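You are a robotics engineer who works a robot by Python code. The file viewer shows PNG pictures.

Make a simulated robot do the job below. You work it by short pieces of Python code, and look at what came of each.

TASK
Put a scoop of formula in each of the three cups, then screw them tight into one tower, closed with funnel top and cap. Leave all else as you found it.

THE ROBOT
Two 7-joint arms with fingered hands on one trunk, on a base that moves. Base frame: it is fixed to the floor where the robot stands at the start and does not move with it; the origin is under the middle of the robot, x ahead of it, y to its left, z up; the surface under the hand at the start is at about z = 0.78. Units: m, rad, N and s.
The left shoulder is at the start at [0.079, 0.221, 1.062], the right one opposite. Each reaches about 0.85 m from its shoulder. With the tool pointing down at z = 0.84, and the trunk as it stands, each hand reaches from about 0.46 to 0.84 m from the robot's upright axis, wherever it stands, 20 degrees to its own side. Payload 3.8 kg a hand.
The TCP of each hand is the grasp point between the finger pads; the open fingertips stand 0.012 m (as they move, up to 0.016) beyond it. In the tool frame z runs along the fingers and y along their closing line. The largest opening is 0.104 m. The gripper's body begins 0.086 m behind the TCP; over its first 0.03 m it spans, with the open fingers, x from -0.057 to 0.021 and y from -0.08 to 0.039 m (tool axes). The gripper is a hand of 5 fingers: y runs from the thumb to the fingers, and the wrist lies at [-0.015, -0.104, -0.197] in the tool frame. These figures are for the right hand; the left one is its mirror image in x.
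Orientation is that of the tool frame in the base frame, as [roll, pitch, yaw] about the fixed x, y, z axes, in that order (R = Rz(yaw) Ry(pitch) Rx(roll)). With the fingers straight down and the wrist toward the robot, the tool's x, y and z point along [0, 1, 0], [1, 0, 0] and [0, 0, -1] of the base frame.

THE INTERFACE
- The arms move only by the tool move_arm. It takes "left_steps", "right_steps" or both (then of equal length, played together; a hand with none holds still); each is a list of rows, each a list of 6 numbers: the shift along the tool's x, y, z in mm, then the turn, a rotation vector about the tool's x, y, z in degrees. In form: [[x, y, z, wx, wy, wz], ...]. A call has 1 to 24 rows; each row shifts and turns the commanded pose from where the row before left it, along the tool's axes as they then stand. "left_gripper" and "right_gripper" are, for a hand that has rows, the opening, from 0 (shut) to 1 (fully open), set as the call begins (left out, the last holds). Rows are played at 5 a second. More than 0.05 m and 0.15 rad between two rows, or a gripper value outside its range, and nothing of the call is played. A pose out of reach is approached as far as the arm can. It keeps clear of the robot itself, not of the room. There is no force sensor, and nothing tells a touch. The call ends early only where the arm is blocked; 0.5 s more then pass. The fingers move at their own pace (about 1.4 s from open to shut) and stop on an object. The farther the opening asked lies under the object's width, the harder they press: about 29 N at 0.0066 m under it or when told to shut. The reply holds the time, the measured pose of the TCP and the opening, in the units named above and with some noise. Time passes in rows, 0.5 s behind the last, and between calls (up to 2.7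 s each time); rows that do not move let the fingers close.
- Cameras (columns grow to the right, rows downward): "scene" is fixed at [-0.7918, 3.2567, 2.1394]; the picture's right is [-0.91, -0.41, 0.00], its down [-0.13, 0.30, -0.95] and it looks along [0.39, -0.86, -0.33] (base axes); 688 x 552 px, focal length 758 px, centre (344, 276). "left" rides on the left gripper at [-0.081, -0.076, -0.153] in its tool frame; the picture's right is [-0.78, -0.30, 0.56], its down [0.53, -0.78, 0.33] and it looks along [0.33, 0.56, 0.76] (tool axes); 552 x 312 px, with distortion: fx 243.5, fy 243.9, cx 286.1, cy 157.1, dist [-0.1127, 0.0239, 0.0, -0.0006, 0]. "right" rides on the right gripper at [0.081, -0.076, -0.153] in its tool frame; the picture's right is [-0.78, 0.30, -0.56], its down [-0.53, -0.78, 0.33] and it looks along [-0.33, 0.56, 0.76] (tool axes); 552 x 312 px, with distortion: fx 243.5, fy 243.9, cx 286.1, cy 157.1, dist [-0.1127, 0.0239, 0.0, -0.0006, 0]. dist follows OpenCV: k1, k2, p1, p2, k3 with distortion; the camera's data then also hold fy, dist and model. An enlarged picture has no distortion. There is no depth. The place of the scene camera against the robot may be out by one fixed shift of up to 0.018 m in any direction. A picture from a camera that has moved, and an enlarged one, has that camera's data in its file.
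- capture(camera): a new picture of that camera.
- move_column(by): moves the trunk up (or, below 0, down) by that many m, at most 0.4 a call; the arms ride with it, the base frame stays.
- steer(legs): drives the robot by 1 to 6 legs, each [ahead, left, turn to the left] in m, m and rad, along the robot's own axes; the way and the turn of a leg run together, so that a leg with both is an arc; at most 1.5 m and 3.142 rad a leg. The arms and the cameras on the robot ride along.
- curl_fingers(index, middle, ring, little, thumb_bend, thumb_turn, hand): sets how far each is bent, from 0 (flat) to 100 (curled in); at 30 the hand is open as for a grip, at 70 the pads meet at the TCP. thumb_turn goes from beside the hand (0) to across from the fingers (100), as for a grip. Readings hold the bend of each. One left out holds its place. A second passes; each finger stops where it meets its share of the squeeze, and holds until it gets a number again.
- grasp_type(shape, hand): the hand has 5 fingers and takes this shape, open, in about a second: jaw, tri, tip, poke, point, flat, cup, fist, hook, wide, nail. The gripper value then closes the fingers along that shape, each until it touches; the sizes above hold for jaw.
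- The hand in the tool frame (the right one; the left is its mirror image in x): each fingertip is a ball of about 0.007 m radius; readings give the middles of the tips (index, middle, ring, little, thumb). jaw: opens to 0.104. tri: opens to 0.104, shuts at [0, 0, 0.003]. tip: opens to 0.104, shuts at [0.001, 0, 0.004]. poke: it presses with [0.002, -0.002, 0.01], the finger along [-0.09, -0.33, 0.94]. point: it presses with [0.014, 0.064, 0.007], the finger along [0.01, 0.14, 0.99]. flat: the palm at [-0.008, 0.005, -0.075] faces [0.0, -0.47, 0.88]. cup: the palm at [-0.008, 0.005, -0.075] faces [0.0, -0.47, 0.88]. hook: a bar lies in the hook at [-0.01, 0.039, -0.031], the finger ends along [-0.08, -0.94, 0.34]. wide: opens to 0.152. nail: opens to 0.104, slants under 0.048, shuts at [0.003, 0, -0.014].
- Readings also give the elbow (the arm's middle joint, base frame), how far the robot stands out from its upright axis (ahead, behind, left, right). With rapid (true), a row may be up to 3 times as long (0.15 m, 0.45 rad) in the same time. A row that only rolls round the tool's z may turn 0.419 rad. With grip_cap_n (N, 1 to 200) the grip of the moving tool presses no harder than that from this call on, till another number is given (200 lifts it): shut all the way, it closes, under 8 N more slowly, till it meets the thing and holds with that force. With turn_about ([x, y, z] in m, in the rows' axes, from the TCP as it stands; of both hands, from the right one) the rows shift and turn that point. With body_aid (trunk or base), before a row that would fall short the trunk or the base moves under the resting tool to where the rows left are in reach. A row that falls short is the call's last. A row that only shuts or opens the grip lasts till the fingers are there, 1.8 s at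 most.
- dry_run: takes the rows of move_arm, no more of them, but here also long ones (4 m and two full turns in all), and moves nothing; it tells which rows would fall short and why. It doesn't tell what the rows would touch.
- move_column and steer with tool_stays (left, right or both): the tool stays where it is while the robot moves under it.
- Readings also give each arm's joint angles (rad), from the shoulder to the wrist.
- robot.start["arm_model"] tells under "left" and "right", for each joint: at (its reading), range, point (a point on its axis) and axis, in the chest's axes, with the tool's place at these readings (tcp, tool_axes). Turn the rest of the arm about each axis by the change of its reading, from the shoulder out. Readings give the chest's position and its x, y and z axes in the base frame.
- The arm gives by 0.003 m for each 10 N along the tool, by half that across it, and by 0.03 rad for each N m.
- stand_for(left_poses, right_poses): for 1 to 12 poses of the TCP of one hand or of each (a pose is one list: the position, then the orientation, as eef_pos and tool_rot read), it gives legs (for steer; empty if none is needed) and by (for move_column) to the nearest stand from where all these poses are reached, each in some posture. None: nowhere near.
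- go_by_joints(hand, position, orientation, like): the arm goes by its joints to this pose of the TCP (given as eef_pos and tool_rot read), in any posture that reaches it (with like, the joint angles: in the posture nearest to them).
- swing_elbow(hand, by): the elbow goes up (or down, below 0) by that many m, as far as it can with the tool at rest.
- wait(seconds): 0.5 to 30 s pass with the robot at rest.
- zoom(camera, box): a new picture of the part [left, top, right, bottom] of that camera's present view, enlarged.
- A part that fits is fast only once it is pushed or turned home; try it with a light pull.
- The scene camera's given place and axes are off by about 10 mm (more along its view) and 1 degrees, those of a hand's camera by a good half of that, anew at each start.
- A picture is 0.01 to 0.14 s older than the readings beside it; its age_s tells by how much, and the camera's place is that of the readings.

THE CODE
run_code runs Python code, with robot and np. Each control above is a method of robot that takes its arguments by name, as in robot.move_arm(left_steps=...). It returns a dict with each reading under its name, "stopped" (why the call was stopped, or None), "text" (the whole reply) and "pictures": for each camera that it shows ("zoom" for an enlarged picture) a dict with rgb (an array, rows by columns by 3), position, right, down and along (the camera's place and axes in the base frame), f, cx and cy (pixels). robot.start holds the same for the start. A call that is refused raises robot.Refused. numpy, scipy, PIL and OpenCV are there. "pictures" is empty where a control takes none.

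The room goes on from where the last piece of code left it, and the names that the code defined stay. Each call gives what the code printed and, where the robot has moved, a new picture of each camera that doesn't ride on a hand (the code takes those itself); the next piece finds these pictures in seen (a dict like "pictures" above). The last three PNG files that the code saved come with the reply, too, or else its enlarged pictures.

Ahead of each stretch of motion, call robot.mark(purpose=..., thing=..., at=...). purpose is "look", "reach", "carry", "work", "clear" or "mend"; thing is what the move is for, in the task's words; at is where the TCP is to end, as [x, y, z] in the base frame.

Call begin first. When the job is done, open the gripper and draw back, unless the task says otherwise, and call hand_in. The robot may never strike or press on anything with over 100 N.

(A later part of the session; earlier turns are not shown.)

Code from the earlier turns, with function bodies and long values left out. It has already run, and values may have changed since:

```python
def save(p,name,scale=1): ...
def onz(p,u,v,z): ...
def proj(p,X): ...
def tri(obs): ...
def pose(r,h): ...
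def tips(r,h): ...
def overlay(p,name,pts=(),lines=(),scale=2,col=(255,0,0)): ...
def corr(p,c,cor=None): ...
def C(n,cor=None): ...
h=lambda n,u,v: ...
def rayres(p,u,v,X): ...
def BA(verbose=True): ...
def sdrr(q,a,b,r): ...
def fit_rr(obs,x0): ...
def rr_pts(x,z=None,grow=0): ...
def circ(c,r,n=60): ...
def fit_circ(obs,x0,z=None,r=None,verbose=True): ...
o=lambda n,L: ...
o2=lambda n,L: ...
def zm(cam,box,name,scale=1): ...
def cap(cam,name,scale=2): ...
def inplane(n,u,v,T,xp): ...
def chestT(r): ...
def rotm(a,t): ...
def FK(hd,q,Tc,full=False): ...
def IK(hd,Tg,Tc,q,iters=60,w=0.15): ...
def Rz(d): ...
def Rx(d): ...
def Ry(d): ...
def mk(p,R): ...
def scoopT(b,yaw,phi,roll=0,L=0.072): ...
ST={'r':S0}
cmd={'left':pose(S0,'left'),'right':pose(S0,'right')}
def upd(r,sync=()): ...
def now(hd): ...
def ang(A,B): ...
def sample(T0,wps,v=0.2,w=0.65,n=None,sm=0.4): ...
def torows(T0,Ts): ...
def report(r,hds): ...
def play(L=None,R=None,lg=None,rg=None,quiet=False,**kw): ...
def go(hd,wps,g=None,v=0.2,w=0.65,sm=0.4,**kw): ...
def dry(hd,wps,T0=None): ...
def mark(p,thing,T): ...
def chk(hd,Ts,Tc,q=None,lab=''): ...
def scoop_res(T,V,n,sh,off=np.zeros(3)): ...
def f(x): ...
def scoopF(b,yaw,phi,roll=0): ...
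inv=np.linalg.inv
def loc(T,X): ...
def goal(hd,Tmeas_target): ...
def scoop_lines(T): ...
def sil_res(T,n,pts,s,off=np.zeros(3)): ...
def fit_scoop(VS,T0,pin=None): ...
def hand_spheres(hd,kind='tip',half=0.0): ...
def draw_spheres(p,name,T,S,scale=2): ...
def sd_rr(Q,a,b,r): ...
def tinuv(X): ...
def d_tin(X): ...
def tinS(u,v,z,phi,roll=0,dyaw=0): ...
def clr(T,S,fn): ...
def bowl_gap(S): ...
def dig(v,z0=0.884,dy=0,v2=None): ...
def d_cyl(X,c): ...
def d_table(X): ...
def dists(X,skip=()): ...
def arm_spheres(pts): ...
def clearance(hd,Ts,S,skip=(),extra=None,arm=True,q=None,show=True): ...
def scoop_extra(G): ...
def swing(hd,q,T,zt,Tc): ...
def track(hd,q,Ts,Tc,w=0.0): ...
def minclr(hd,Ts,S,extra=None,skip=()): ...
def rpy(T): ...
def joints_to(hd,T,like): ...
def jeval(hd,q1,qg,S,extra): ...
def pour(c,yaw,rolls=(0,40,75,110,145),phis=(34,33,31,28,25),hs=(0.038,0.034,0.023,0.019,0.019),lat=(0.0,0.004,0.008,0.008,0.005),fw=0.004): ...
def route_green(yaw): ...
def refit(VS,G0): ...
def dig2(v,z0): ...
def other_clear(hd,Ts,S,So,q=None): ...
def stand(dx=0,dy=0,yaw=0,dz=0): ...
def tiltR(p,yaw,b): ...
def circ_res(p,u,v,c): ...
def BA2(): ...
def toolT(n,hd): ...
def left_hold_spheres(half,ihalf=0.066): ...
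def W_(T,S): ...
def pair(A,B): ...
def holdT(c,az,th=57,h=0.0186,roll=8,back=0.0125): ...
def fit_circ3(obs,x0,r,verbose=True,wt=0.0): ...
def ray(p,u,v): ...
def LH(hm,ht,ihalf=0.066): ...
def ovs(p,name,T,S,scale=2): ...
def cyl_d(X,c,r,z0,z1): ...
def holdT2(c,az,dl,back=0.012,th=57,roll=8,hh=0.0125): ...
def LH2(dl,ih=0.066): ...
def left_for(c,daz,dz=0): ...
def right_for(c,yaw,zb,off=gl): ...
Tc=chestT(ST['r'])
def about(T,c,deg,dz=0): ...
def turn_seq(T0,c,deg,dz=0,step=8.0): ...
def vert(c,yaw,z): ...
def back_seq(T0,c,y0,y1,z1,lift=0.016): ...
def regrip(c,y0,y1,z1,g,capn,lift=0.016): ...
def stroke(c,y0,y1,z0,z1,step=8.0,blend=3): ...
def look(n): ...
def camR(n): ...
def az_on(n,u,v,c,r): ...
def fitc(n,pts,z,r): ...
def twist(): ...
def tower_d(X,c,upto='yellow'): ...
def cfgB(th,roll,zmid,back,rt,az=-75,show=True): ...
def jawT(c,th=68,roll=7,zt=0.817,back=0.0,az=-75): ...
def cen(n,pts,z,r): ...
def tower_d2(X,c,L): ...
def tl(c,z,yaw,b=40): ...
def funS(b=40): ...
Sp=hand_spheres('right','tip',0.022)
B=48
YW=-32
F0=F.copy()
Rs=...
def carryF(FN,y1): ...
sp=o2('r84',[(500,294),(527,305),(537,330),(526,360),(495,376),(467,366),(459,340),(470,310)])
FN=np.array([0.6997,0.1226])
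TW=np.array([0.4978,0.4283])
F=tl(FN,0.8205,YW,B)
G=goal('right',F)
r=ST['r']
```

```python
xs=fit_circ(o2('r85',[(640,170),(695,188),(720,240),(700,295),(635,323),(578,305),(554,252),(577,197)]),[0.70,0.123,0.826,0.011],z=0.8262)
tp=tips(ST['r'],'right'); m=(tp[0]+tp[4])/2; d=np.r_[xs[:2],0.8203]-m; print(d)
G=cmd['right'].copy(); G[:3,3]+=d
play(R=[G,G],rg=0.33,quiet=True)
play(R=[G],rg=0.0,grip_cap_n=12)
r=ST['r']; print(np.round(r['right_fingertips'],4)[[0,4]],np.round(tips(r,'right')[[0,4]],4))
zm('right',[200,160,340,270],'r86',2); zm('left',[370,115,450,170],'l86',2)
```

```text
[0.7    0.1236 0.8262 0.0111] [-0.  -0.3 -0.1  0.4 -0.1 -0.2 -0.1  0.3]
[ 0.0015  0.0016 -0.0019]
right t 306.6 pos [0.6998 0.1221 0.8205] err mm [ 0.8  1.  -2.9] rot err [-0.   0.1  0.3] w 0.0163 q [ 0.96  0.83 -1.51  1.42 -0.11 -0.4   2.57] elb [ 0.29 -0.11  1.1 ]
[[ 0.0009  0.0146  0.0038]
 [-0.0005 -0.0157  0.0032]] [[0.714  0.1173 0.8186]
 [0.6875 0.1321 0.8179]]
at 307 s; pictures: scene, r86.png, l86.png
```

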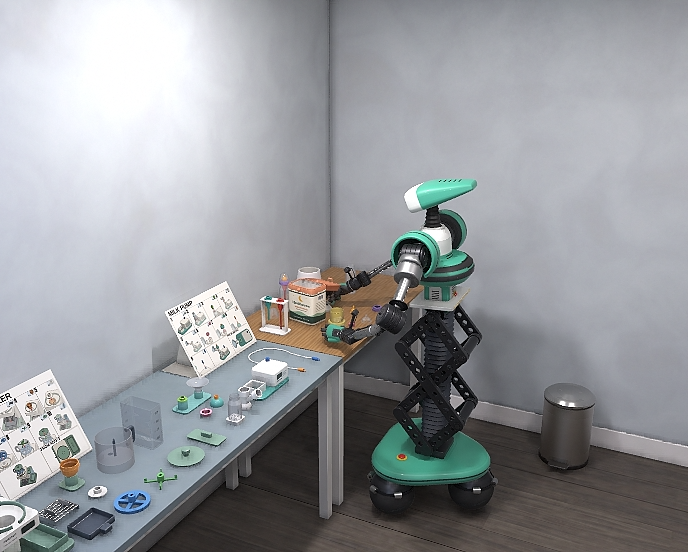

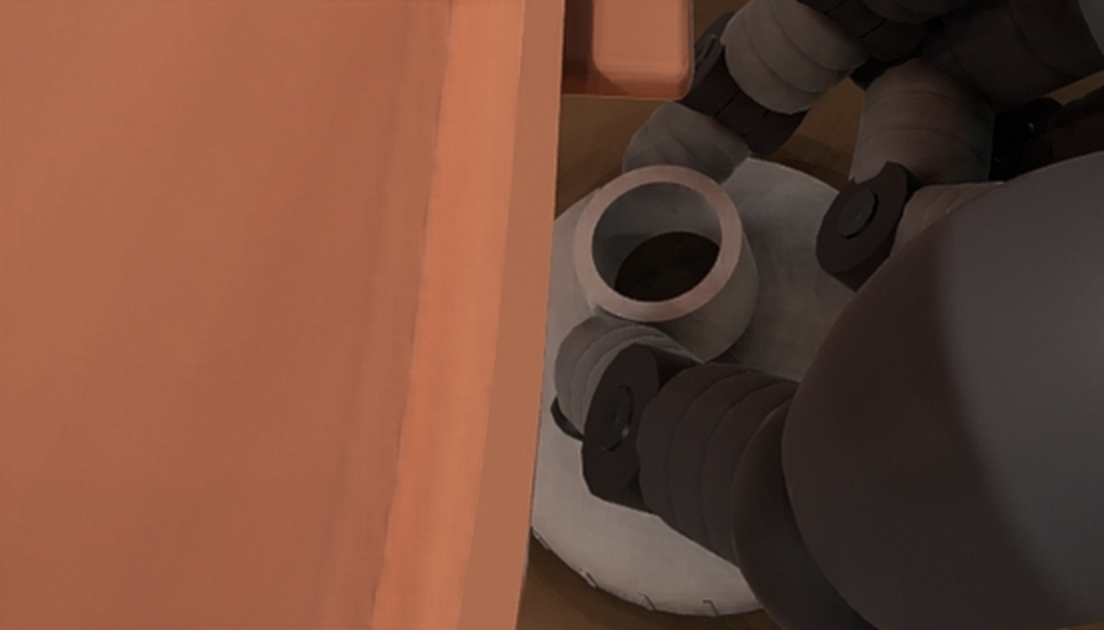

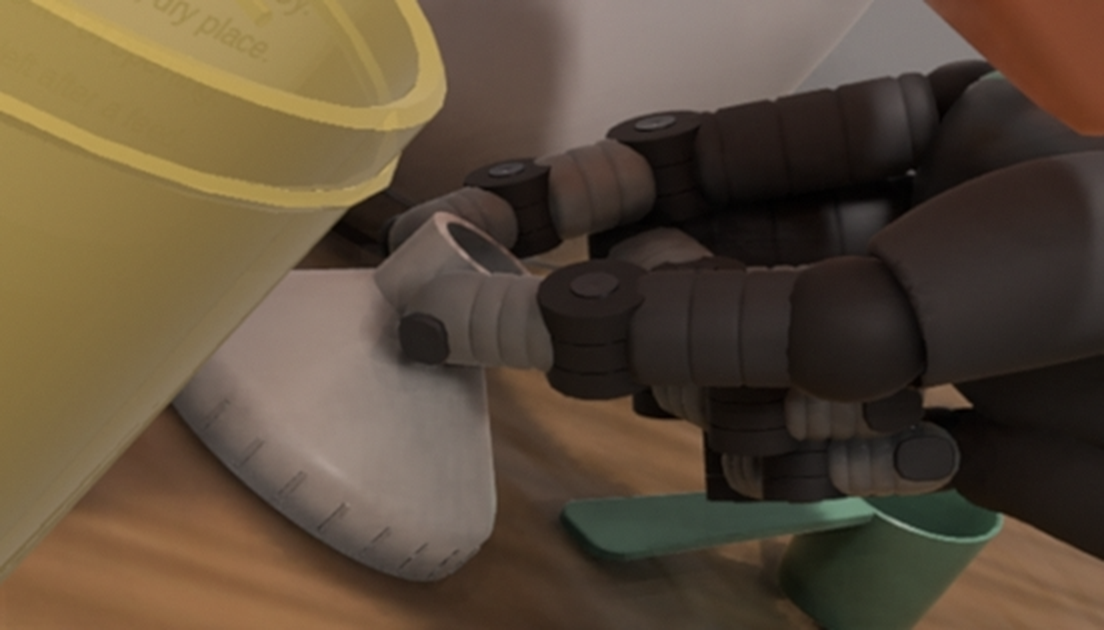

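```python
xs=fit_circ(o2('r86',[(662,164),(718,184),(742,236),(722,292),(657,321),(598,302),(574,248),(598,192)]),[0.70,0.123,0.826,0.011],z=0.8262)
tp=tips(ST['r'],'right'); m=(tp[0]+tp[4])/2; print(m,xs[:2]-m[:2])
yr=o2('l86',[(3,92),(100,140),(200,178),(300,200)])
zm('left',[270,40,420,170],'l86b',2)
FNl=inv(now('right'))@mk([xs[0],xs[1],0.78],np.eye(3))       # funnel base in the tool
def right_fun(c,zb,yaw): return mk([c[0],c[1],zb],Rz(yaw-YW))@inv(FNl)
H=right_fun(TW,0.920+0.012,15); H[:3,3]-=[0,0.0003,-0.0015]
wp=carryF(xs[:2],15); wp[0]=(mk(cmd['right'][:3,3]+[-0.003,-0.003,0.014],cmd['right'][:3,:3]),0.05); wp[-1]=(H,0.08)
Rc=sample(cmd['right'],wp)
clearance('right',Rc,np.r_[hand_spheres('right','tip',0.008),funS(B)],skip=('funnel','yellow','yellow_sk','pink','table'))
print([round(float((T@FNl)[2,3]),3) for T in Rc[-8:]],[round(float(np.linalg.norm((T@FNl)[:2,3]-TW)),3) for T in Rc[-8:]])
```

```text
[0.6986 0.121  0.8262 0.0111] [ 0.1 -0.2 -0.2  0.3  0.  -0.1 -0.1  0.2]
[0.7008 0.1247 0.8183] [-0.0022 -0.0037]
16:tin/h55 14:tin/h55 16:tin/h54 23:tin/h51 30:tin/h48 25:oteat/h87 29:oteat/h87 20:tin/h81 23:tin/h79 39:tin/h78 55:tin/h78 70:tin/h35 76:tin/h34 83:tin/h34 90:tin/h34 96:tin/h34 99:tin/h34 100:tin/h34 101:tin/h34 102:tin/h34 | margin 0.28 err 0.000
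[0.927, 0.934, 0.94, 0.942, 0.94, 0.937, 0.934, 0.933] [0.158, 0.119, 0.08, 0.051, 0.031, 0.016, 0.005, 0.0]
at 307 s; pictures: l86b.png
```

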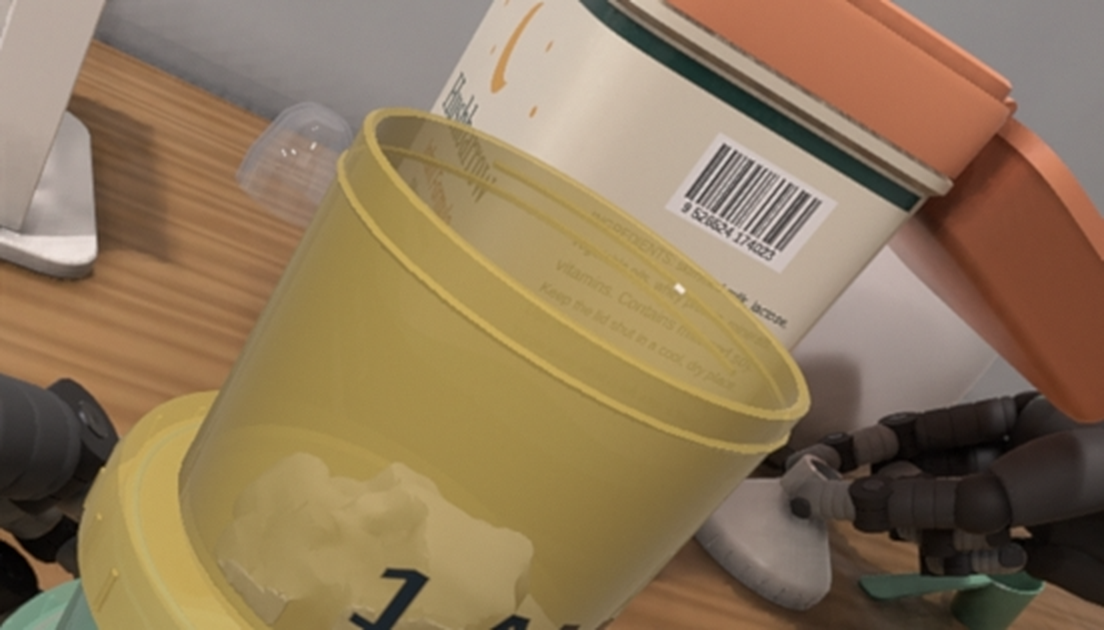

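```python
G=cmd['right'].copy(); G[:3,3]+=[-0.0017,-0.0027,0.002]
mark('mend','funnel top',G)
play(R=[cmd['right'],G,G],rg=0.31)
r=ST['r']; tp=tips(r,'right'); m=(tp[0]+tp[4])/2; print(m,np.round(r['right_fingertips'],4)[[0,4]])
zm('right',[200,160,340,270],'r87',2)
overlay(C('r87'),'r87.png',[],[circ(np.r_[m[:2],0.8262],0.0111)],2)
```

```text
right t 308.2 pos [0.6988 0.1182 0.824 ] err mm [ 1.5 -0.2 -1.4] rot err [-0.1  0.   0.3] w 0.0312 q [ 0.96  0.84 -1.51  1.43 -0.1  -0.4   2.57] elb [ 0.29 -0.11  1.11]
[0.6999 0.1209 0.8219] [[ 0.0009  0.0234  0.0042]
 [-0.0001 -0.0244  0.0028]]
at 308 s; pictures: scene, r87.png
```

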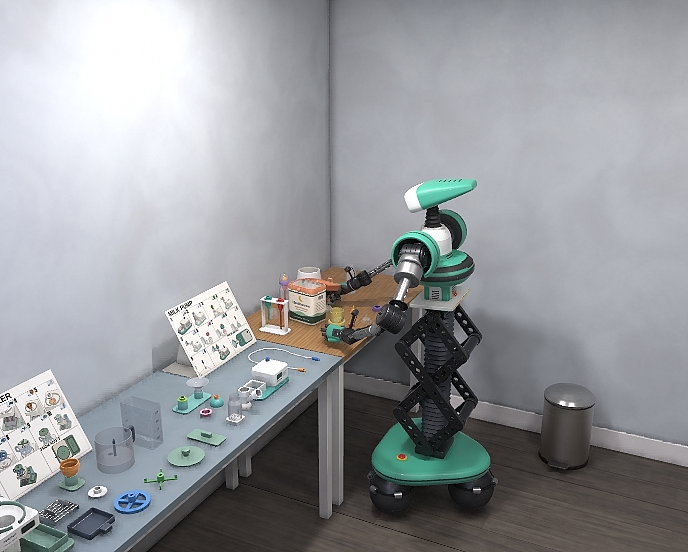

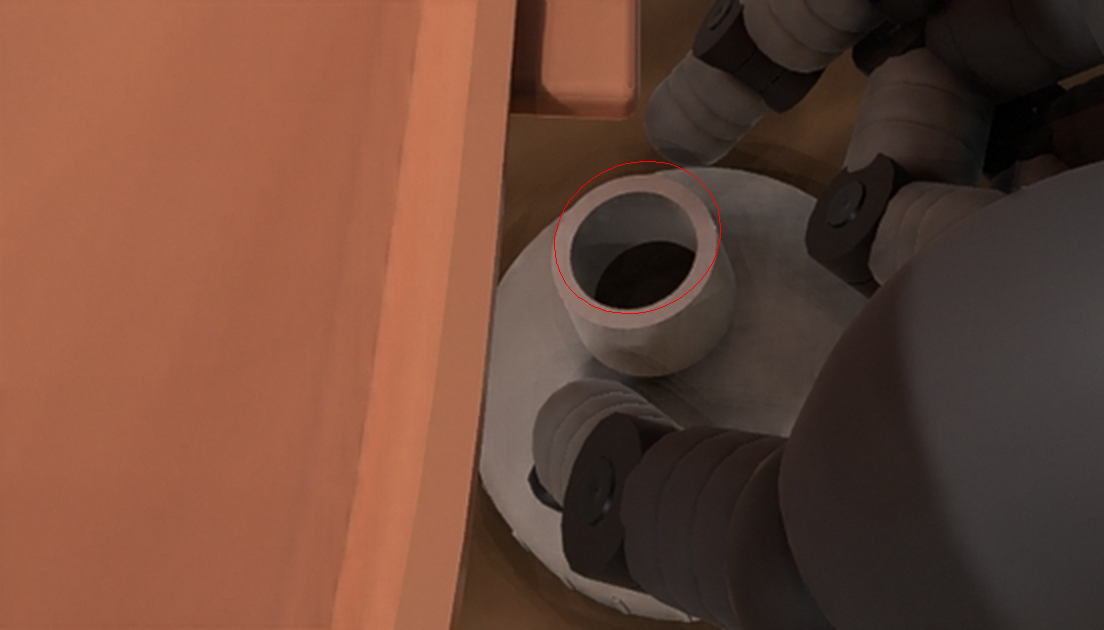

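```python
mark('reach','funnel top',cmd['right'])
play(R=[cmd['right']],rg=0.0,grip_cap_n=12)
r=ST['r']; tp=tips(r,'right'); m=(tp[0]+tp[4])/2; print(m,np.round(r['right_fingertips'],4)[[0,4]])
zm('right',[200,160,340,270],'r88',2); zm('left',[370,115,450,170],'l88',2)
overlay(C('r88'),'r88.png',[],[circ(np.r_[m[:2],0.8262],0.0111),circ(np.r_[m[:2],0.78],0.034)],2)
overlay(C('l88'),'l88.png',[],[circ(np.r_[m[:2],0.8262],0.0111),circ(np.r_[m[:2],0.78],0.034)],2)
```

```text
right t 309.7 pos [0.6989 0.1184 0.8238] err mm [ 1.6 -0.  -1.6] rot err [-0.   0.1  0.3] w 0.0164 q [ 0.96  0.84 -1.51  1.43 -0.1  -0.4   2.57] elb [ 0.29 -0.11  1.11]
[0.6991 0.1218 0.822 ] [[ 0.001   0.0144  0.0038]
 [ 0.0003 -0.0176  0.003 ]]
at 310 s; pictures: scene, r88.png, l88.png
```

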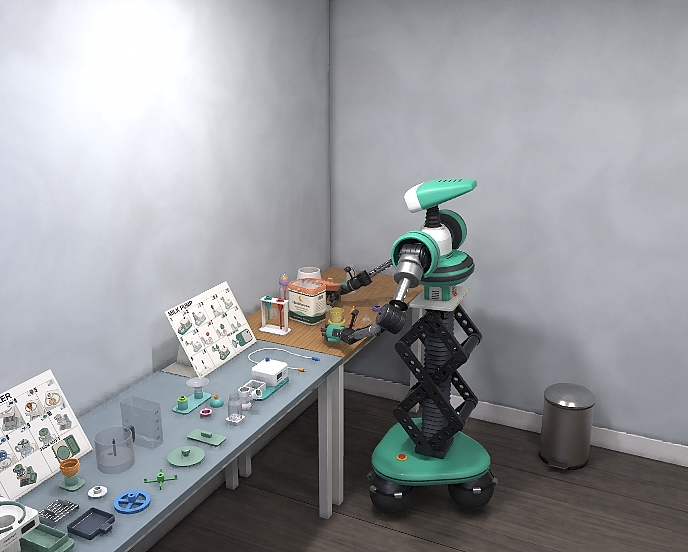

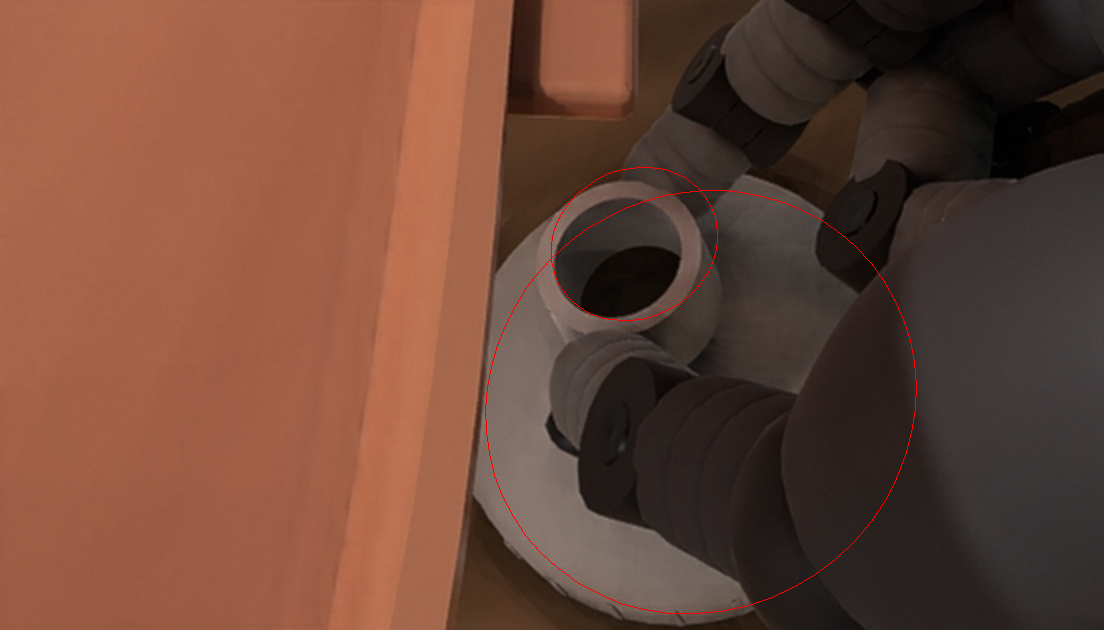

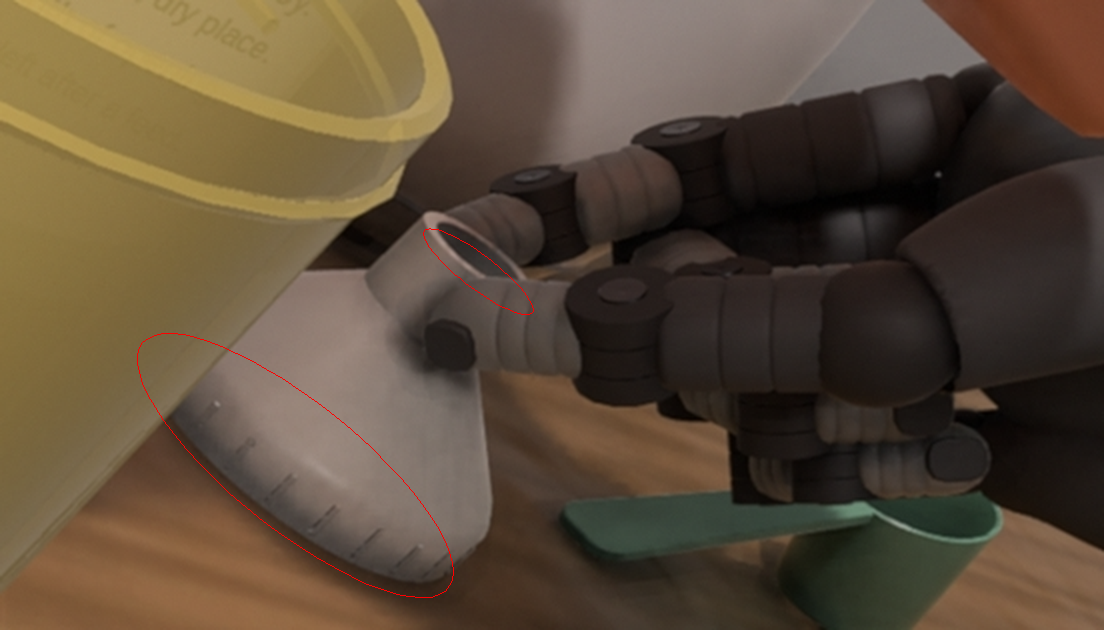

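```python
xs=fit_circ(o2('r88',[(624,180),(679,198),(703,250),(683,305),(619,334),(561,316),(538,263),(560,208)]),[0.70,0.123,0.826,0.011],z=0.8262)
FNl=inv(now('right'))@mk([xs[0],xs[1],0.78],np.eye(3))
H=right_fun(TW,0.920+0.012,15); H[:3,3]-=[0,0.0003,-0.0015]
W1=mk(cmd['right'][:3,3]+[-0.003,-0.003,0.013],cmd['right'][:3,:3]); W2=tl([0.655,0.09],0.85,-30,B)
mark('carry','funnel top',H)
go('right',[(W1,0.05),(W2,0.1)],g=0.0,grip_cap_n=7)
r=ST['r']; print(np.round(r['right_fingertips'],4)[[0,4]])
zm('right',[200,160,340,270],'r89',2); zm('left',[370,105,470,175],'l89',2)
Tf=now('right')@FNl
def fcirc(Tf,z,r): t=np.linspace(0,2*np.pi,60); return (np.c_[r*np.cos(t),r*np.sin(t),np.full(60,z)])@Tf[:3,:3].T+Tf[:3,3]
for n in ('r89','l89'): overlay(C(n),n+'.png',[],[fcirc(Tf,0.0462,0.0111),fcirc(Tf,0,0.034)],2)
```

```text
[0.6979 0.1239 0.8262 0.0111] [-0.  -0.2 -0.1  0.3 -0.  -0.2 -0.1  0.3]
right t 311.3 pos [0.6558 0.0887 0.8468] err mm [ 0.8 -1.3 -3.2] rot err [-0.   0.2  0.1] w 0.0168 q [ 0.95  1.04 -1.52  1.64 -0.11 -0.38  2.57] elb [ 0.25 -0.15  1.14]
[[ 0.001   0.0144  0.0038]
 [ 0.0003 -0.0176  0.003 ]]
at 311 s; pictures: scene, r89.png, l89.png
```

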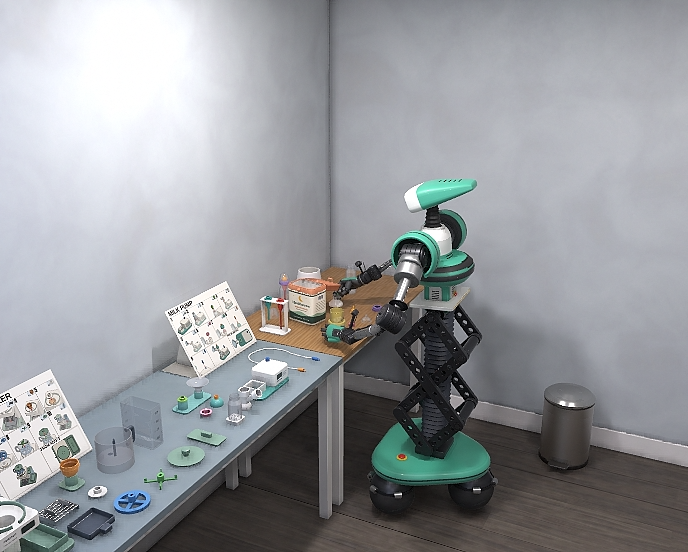

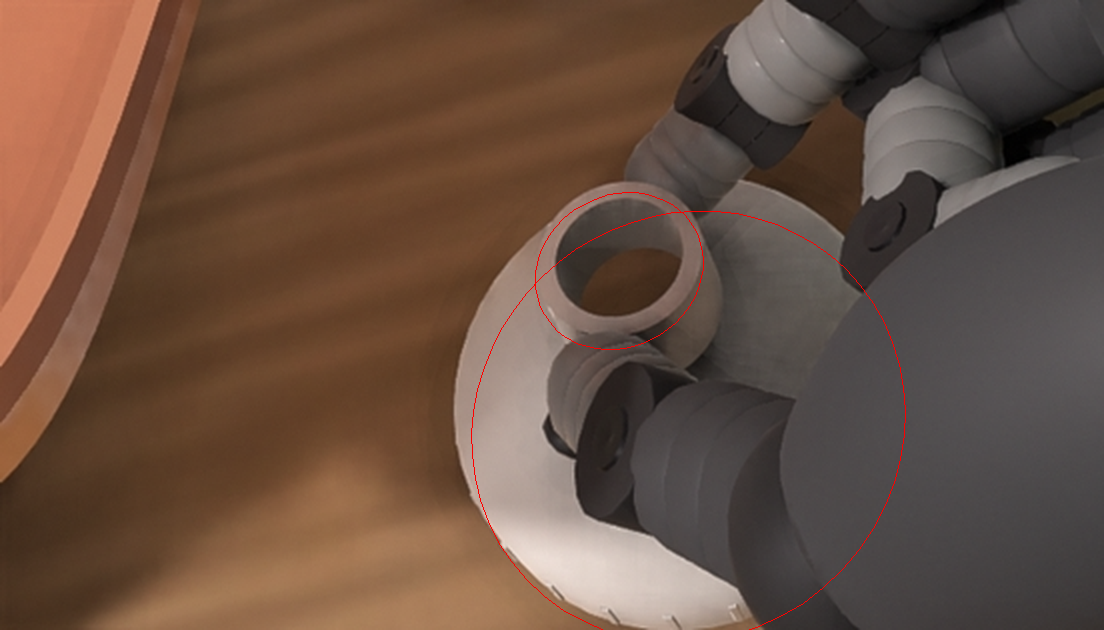

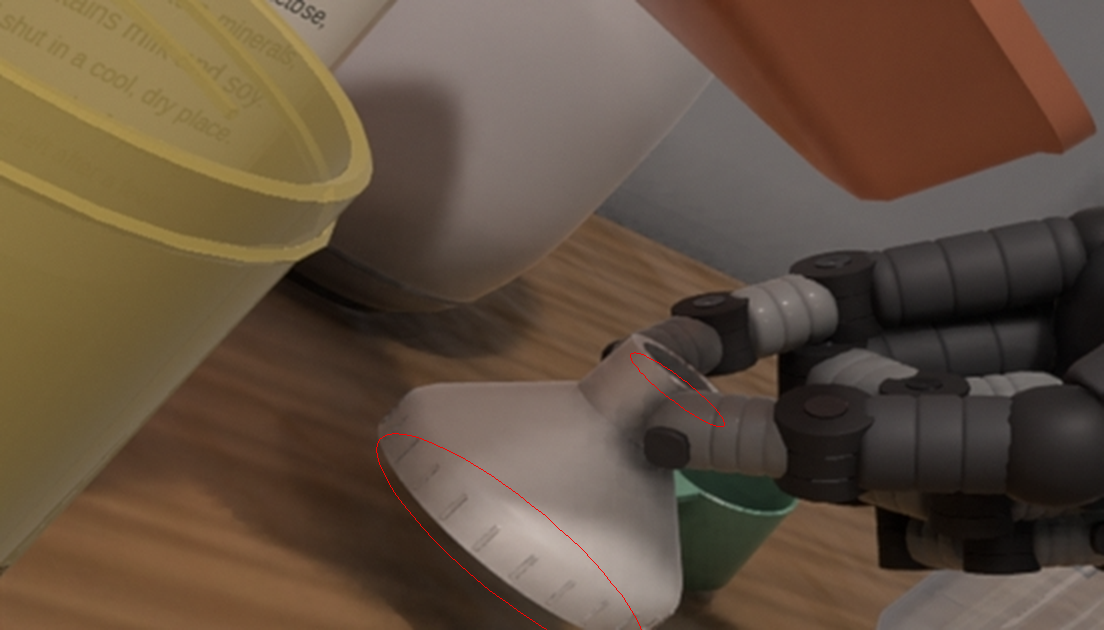

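```python
wp=[(tl([0.615,0.075],0.882,-27,B),0.14),(tl([0.535,0.13],0.948,-18,B),0.2),(tl(TW-[0,0.05],0.986,12,B),0.2),(H,0.08)]
Rc=sample(cmd['right'],wp)
clearance('right',Rc,np.r_[hand_spheres('right','tip',0.008),funS(B)],skip=('funnel','yellow','yellow_sk','pink','table'))
play(R=Rc)
zm('right',[200,160,340,290],'r90',2); zm('left',[280,0,430,140],'l90',2); zm('scene',[315,285,360,330],'s90',2)
Tf=now('right')@FNl; print(Tf[:3,3])
for n in ('r90','l90'): overlay(C(n),n+'.png',[],[fcirc(Tf,0.0462,0.0111),fcirc(Tf,0,0.034),circ(np.r_[TW,0.920],0.031)],2)
```

```text
36:tin/h50 27:oteat/h87 22:oteat/h86 29:tin/h0 20:tin/h80 31:tin/h79 45:tin/h78 60:tin/h78 74:tin/h35 79:tin/h34 85:tin/h34 91:tin/h34 95:tin/h34 97:tin/h34 97:tin/h34 97:tin/h34 97:tin/h34 | margin 0.26 err 0.000
right t 315.1 pos [0.5029 0.4252 0.9754] err mm [ 0.3  0.2 -1.9] rot err [0.1 0.3 0.1] w 0.0168 q [ 1.39  0.61 -1.76  1.97  0.55 -0.48  1.93] elb [ 0.37 -0.07  1.18]
[0.4979 0.4283 0.9316]
at 315 s; pictures: scene, s90.png, r90.png, l90.png
```

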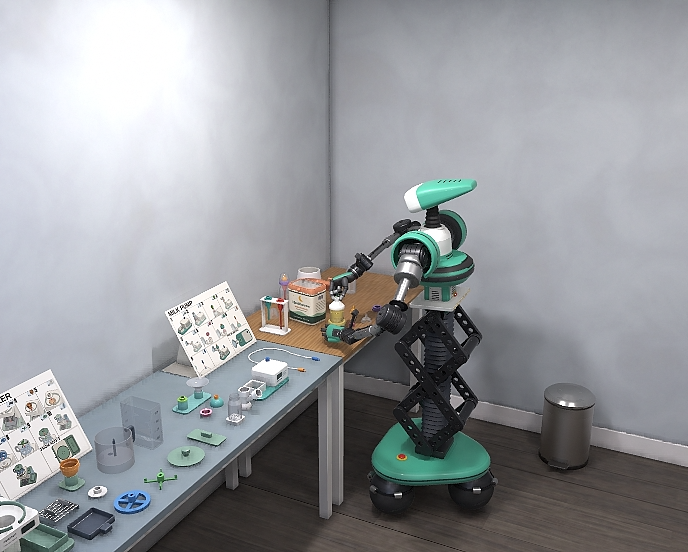

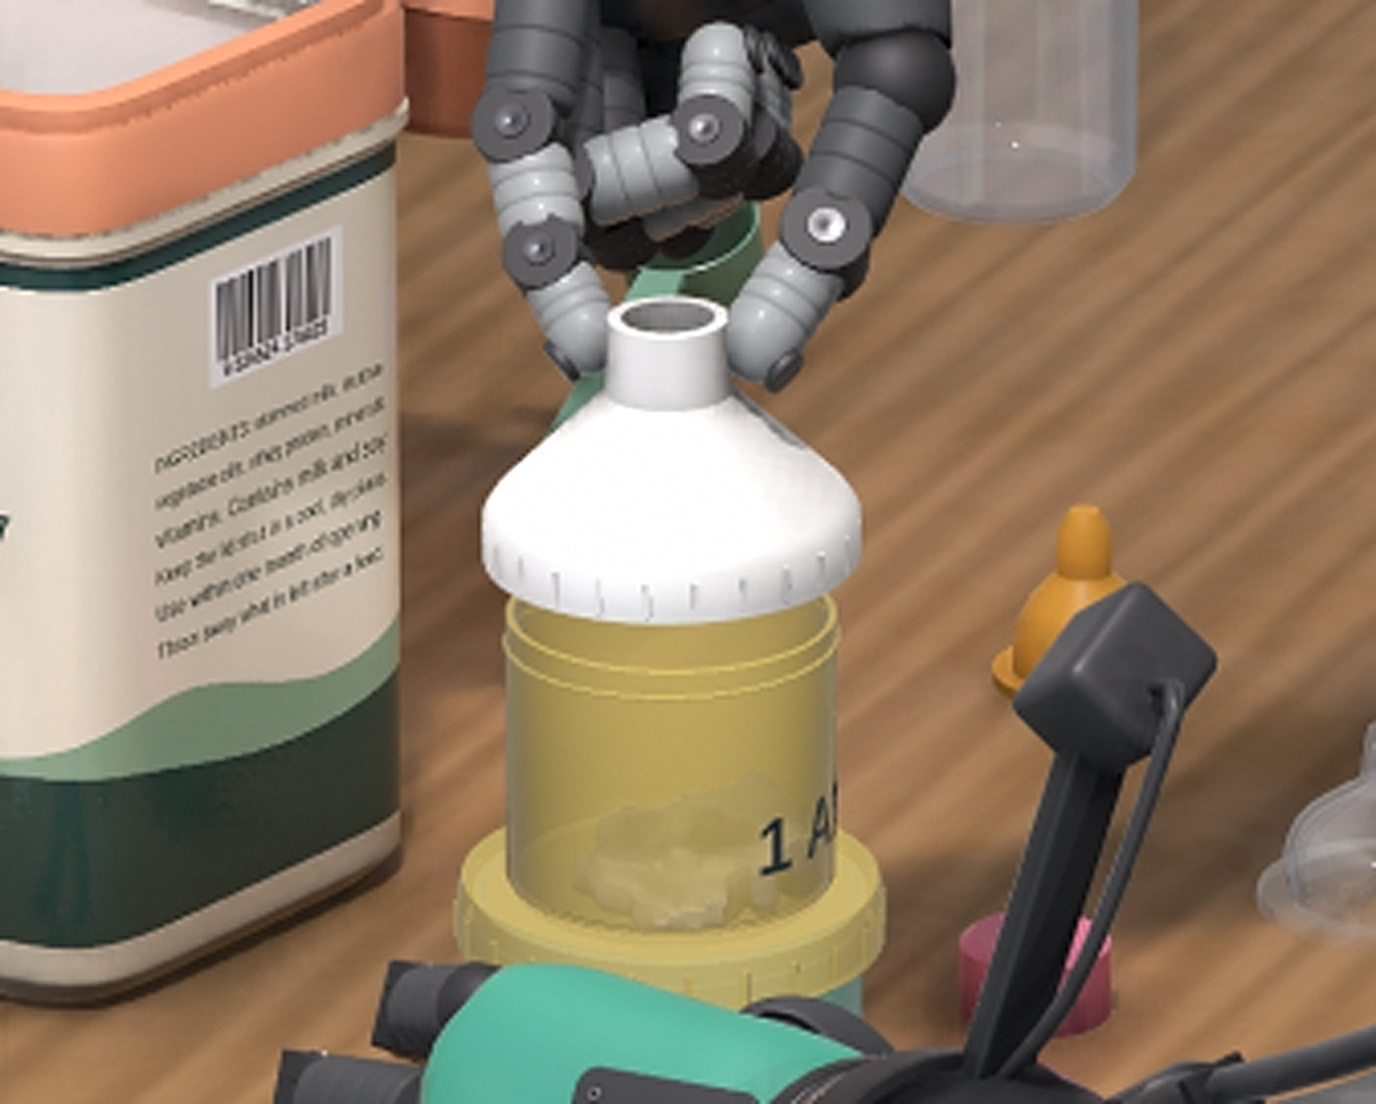

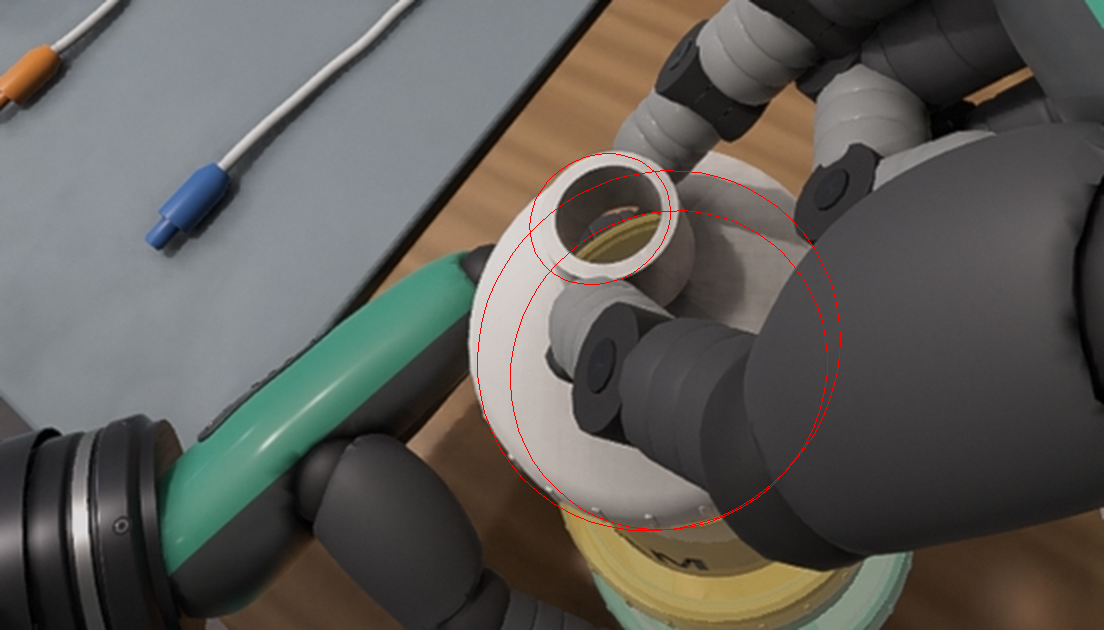

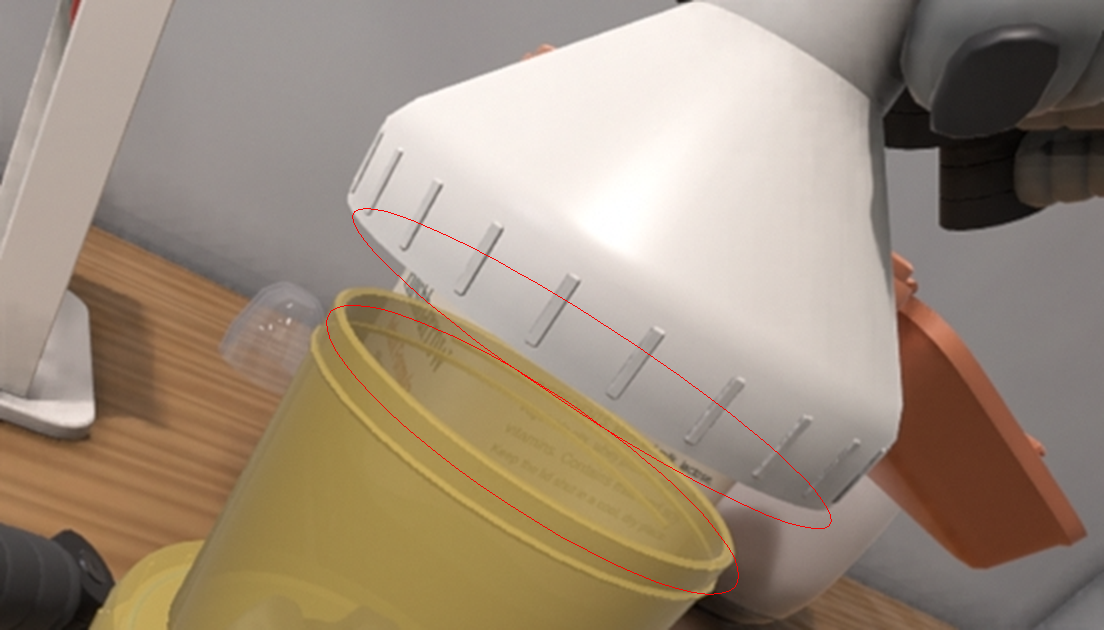

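```python
yl_=o2('l90',[(334,305),(345,289),(380,289),(420,301),(690,488),(722,525),(735,555),(722,571),(690,574),(620,556),(540,515),(460,460),(390,396),(348,340)])
ys_=o('s90',[(506,620),(520,645),(570,668),(660,678),(750,671),(815,647),(837,615)])
ys_=[(n,u/2,v/2) for n,u,v in ys_]
xy=fit_circ3(yl_,[0.498,0.428,0.921,0,0],0.031,wt=300)
xy2=fit_circ3(yl_,[0.498,0.428,0.921,0,0],0.031)
fl_=o2('l90',[(349,200),(366,232),(400,266),(460,315),(530,365),(610,420),(690,464),(760,497),(815,511)])
fr_=o2('r90',[(485,420),(512,460),(548,492),(595,518),(650,529),(700,523)])
xf=fit_circ3(fl_+fr_,[0.498,0.428,0.932,0,0],0.034)
xf2=fit_circ3(fl_+fr_,[0.498,0.428,0.932,0,0],0.034,wt=300)
sp=fit_circ(o2('r90',[(608,151),(660,168),(680,212),(662,260),(608,283),(560,268),(537,222),(556,174)]),[0.498,0.428,0.978,0.011],r=0.0111,z=xf2[2]+0.0462)
# scene camera, relative: skirt bottom and rim
fs_=o2('s90',[(483,560),(510,590),(580,615),(670,624),(760,615),(830,592),(861,555)])
print(fit_circ(fs_,[0.498,0.428,0.932,0.034],z=xf2[2],r=0.034),fit_circ(ys_,[0.498,0.428,0.921,0.031],z=xy[2],r=0.031))
print(np.round(tips(ST['r'],'left'),4))
```

```text
[0.499  0.4292 0.9215] tilt deg [ 0.  -0.9] [-1.3 -0.5  0.7  1.6 -0.4  0.1 -0.1 -0.8 -0.6  1.   1.5  1.1 -0.4 -1.8  0.1 -4.7]
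[0.5021 0.4265 0.9207] tilt deg [-0.2 -2.3] [ 0.   0.3  0.2 -0.2 -0.7  0.6  0.7 -0.4 -0.8  0.   0.4  0.4 -0.2 -0.7 -0.  -0. ]
[0.4984 0.4289 0.9331] tilt deg [-0.5 -0.2] [ 0.5  0.3  0.1 -0.3 -0.6  0.7  0.1 -0.1 -0.7  0.3 -0.3 -0.5  0.1  0.7  1.1 -0.  -0. ]
[0.4985 0.4291 0.9328] tilt deg [-0.  0.] [ 0.2  0.2  0.2 -0.  -0.4  0.8 -0.1 -0.5 -0.8  0.3 -0.3 -0.4  0.2  0.9  1.3 -0.2  0.1]
[0.4987 0.4267 0.979  0.0111] [ 0.1 -0.2  0.1  0.6  0.1 -0.2  0.1  0.6]
[0.4982 0.4318 0.9328 0.034 ] [ 0.1 -0.1 -0.   0.1 -0.1 -0.   0.1]
[0.4981 0.4329 0.9215 0.031 ] [-0.7 -0.2  0.3 -0.   0.  -0.2 -0.4]
[0.4982 0.4318 0.9328 0.034 ] [0.4981 0.4329 0.9215 0.031 ]
[[0.5385 0.4322 0.8316]
 [0.5471 0.441  0.8173]
 [0.5387 0.45   0.8038]
 [0.5354 0.4676 0.7957]
 [0.454  0.4179 0.8169]]
at 315 s; pictures: none, as the robot has not moved
```

```python
Rm=cmd['right'].copy(); Rm[:3,3]+=[0.0003,0.0005,-0.008]
R2=Rm.copy(); R2[2,3]-=0.0095
mark('carry','funnel top',R2)
z0=now('right')[2,3]
go('right',[(Rm,0.02),(R2,0.015)]); print(z0-now('right')[2,3],np.round(ST['r']['right_fingertips'],4)[[0,4]])
zm('right',[200,160,340,290],'r91',2); zm('left',[280,0,430,140],'l91',2); zm('scene',[315,285,360,330],'s91',2)
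```

```text
right t 317.2 pos [0.5017 0.4261 0.958 ] err mm [-1.2  0.6 -1.8] rot err [ 0.1  0.2 -0.1] w 0.0171 q [ 1.34  0.61 -1.75  1.94  0.5  -0.47  1.92] elb [ 0.36 -0.06  1.16]
0.017400000000000082 [[ 0.001   0.0144  0.0038]
 [ 0.0003 -0.0176  0.003 ]]
at 317 s; pictures: scene, r91.png, l91.png, s91.png
```

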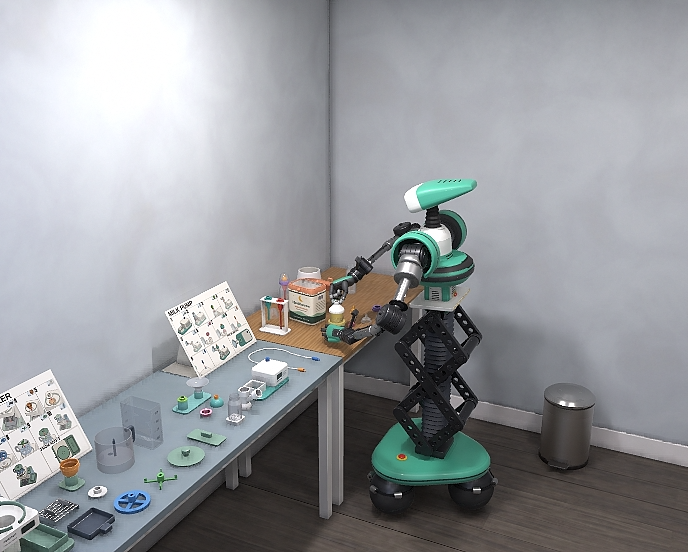

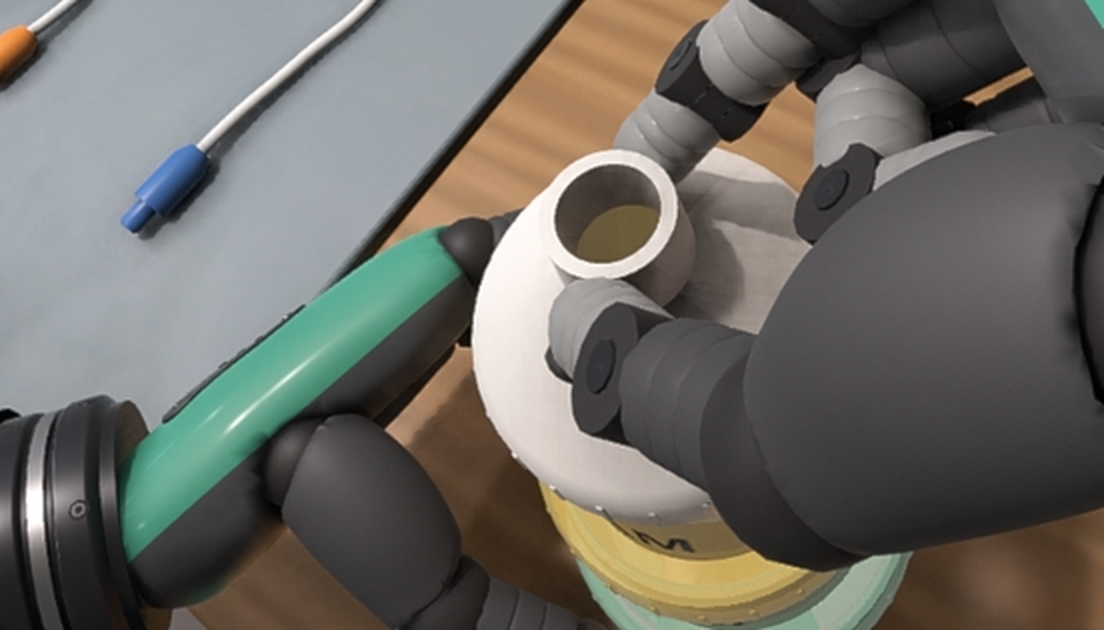

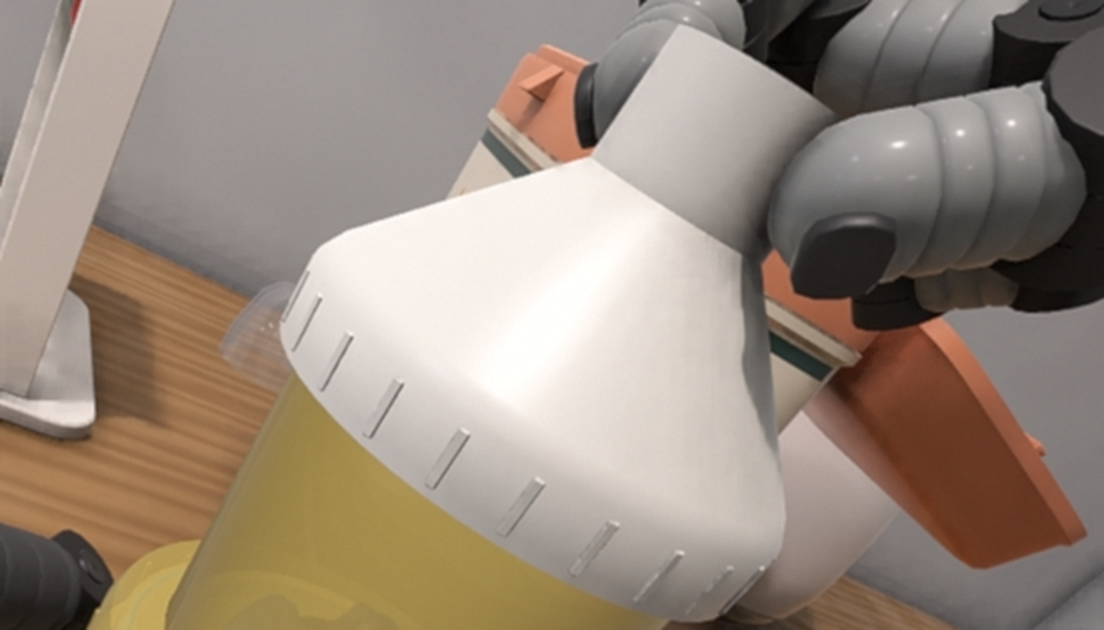

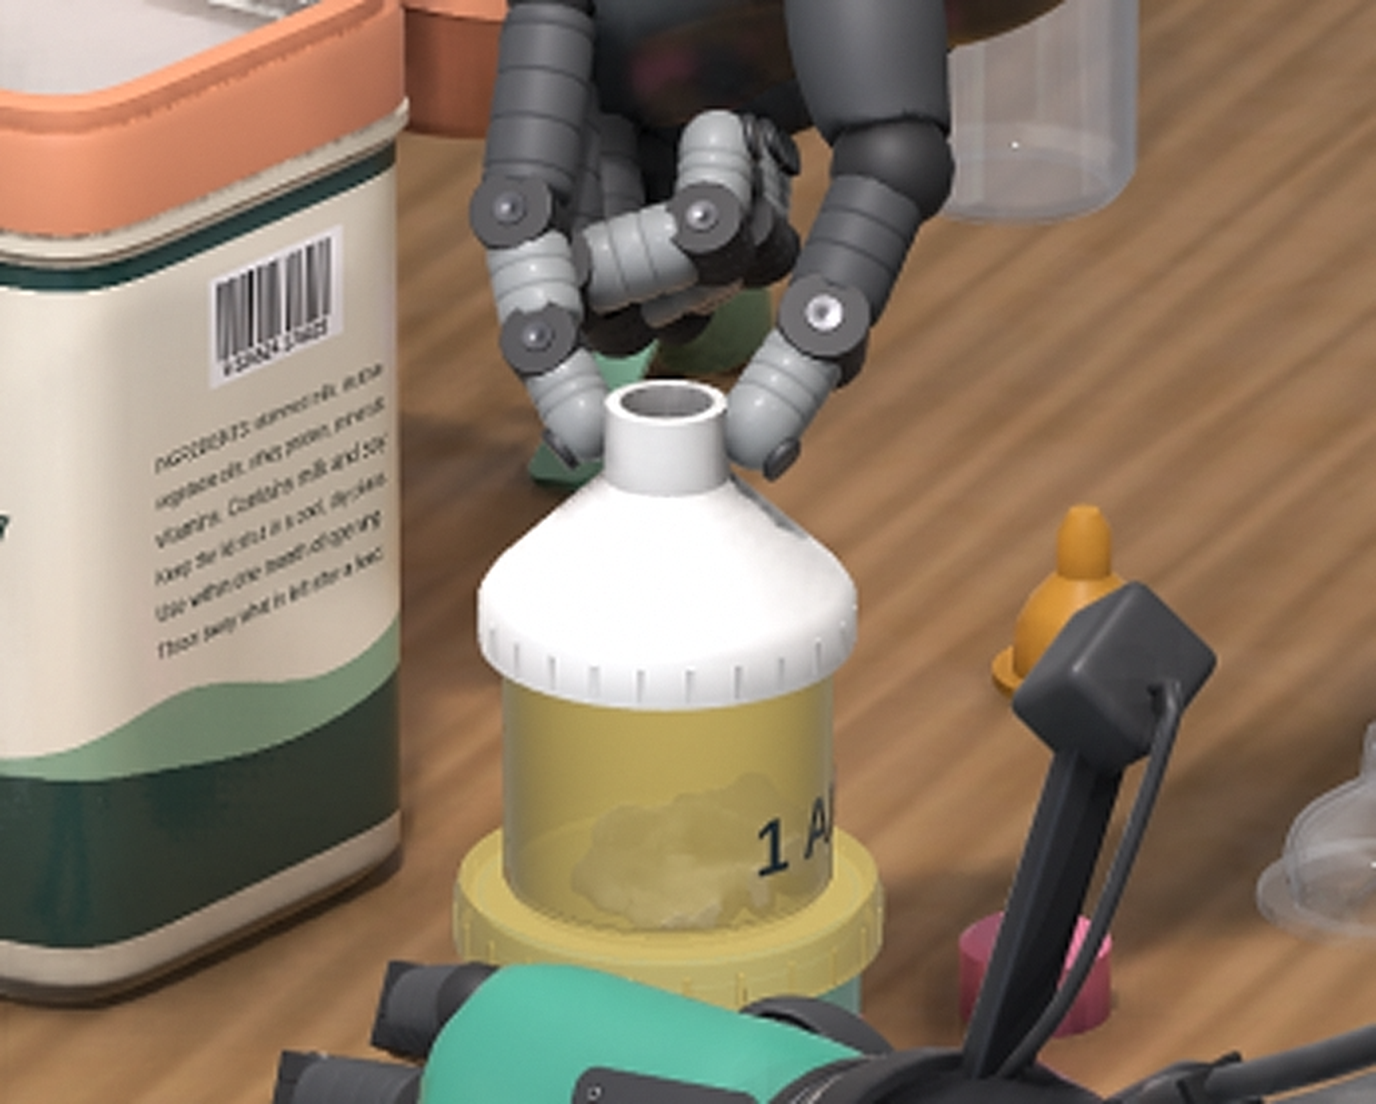

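```python
TW=np.array([0.4987,0.4288])
mark('work','funnel top on yellow cup',about(cmd['right'],TW,-30))
s=turn_seq(cmd['right'],TW+[0.0004,-0.0003],-30,-0.0006,step=7)
for i,T in enumerate(s): T[2,3]-=0.0012*min(1,(i+1)/2)
play(R=s,rg=0.0,grip_cap_n=12)
print(np.round(ST['r']['right_fingertips'],4)[[0,4]])
zm('right',[200,160,340,290],'r92',2); zm('left',[280,0,430,140],'l92',2)
T0=cmd['right']; W1=T0.copy(); W1[:3,3]+=[-0.001,-0.004,0.018]
Rs=[T0]*2+sample(T0,[(W1,0.06,0.7),(tl(TW,0.98,25,18),0.1,0.7),(vert(TW,75,0.972),0.1,0.72),(vert(TW,145,0.962),0.1,0.72)])
q0=np.array(ST['r']['right_joint angles']); Q=track('right',q0,Rs,Tc); print(len(Rs),Q[:,:7].min(0).round(2),Q[:,:7].max(0).round(2),Q[:,-1].max(),Q[-1].round(2))
def fun_d(X,c,zb):
    d=np.minimum(cyl_d(X,c,0.0345,zb,zb+0.012),cyl_d(X,c,0.0112,zb,zb+0.0465))
    for k in np.linspace(0,1,8): d=np.minimum(d,cyl_d(X,c,0.034-0.023*k,zb,zb+0.012+0.021*k))
    return d
So=hand_spheres('right','tip',0.04); print([int(1e3*fun_d(W_(T,So),TW,0.916).min()) for T in Rs])
XL=W_(now('left'),hand_spheres('left','jaw',0.04)); print([pair(W_(T,So),XL) for T in Rs[::3]])
for half in (0.052,0.041,0.03): print(half,[int(1e3*fun_d(W_(vert(TW,145,z),hand_spheres('right','tri',half)),TW,0.916)[k].min()) for z in (0.962,0.94,0.9245) for k in (slice(0,None),slice(24,46))])
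```

```text
right t 318.8 pos [0.4991 0.4248 0.9578] err mm [-1.7  0.8 -0.2] rot err [0.4 0.1 0.4] w 0.016 q [ 1.03  0.49 -1.56  2.09  0.04 -1.16  2.34] elb [ 0.34 -0.03  1.09]
[[ 0.001   0.0144  0.0038]
 [-0.0016 -0.0165  0.0024]]
27 [ 1.03 -0.01 -1.77  1.03  0.04 -1.45 -1.55] [ 1.62  0.51 -1.55  2.12  2.06 -0.72  2.34] 3.183529754009172e-09 [ 1.45 -0.01 -1.56  1.03  2.06 -1.45 -1.55  1.19  0.  ]
[19, 19, 21, 25, 27, 28, 29, 29, 30, 30, 30, 30, 29, 29, 29, 28, 28, 28, 28, 28, 27, 27, 26, 24, 23, 23, 22]
['86(45,80)', '88(45,80)', '95(45,80)', '105(45,80)', '98(0,60)', '87(0,60)', '80(0,60)', '79(0,61)', '79(0,80)']
0.052 [31, 31, 14, 14, 8, 8]
0.041 [24, 31, 8, 14, 4, 8]
0.03 [17, 31, 1, 14, -5, 8]
at 319 s; pictures: scene, r92.png, l92.png
```

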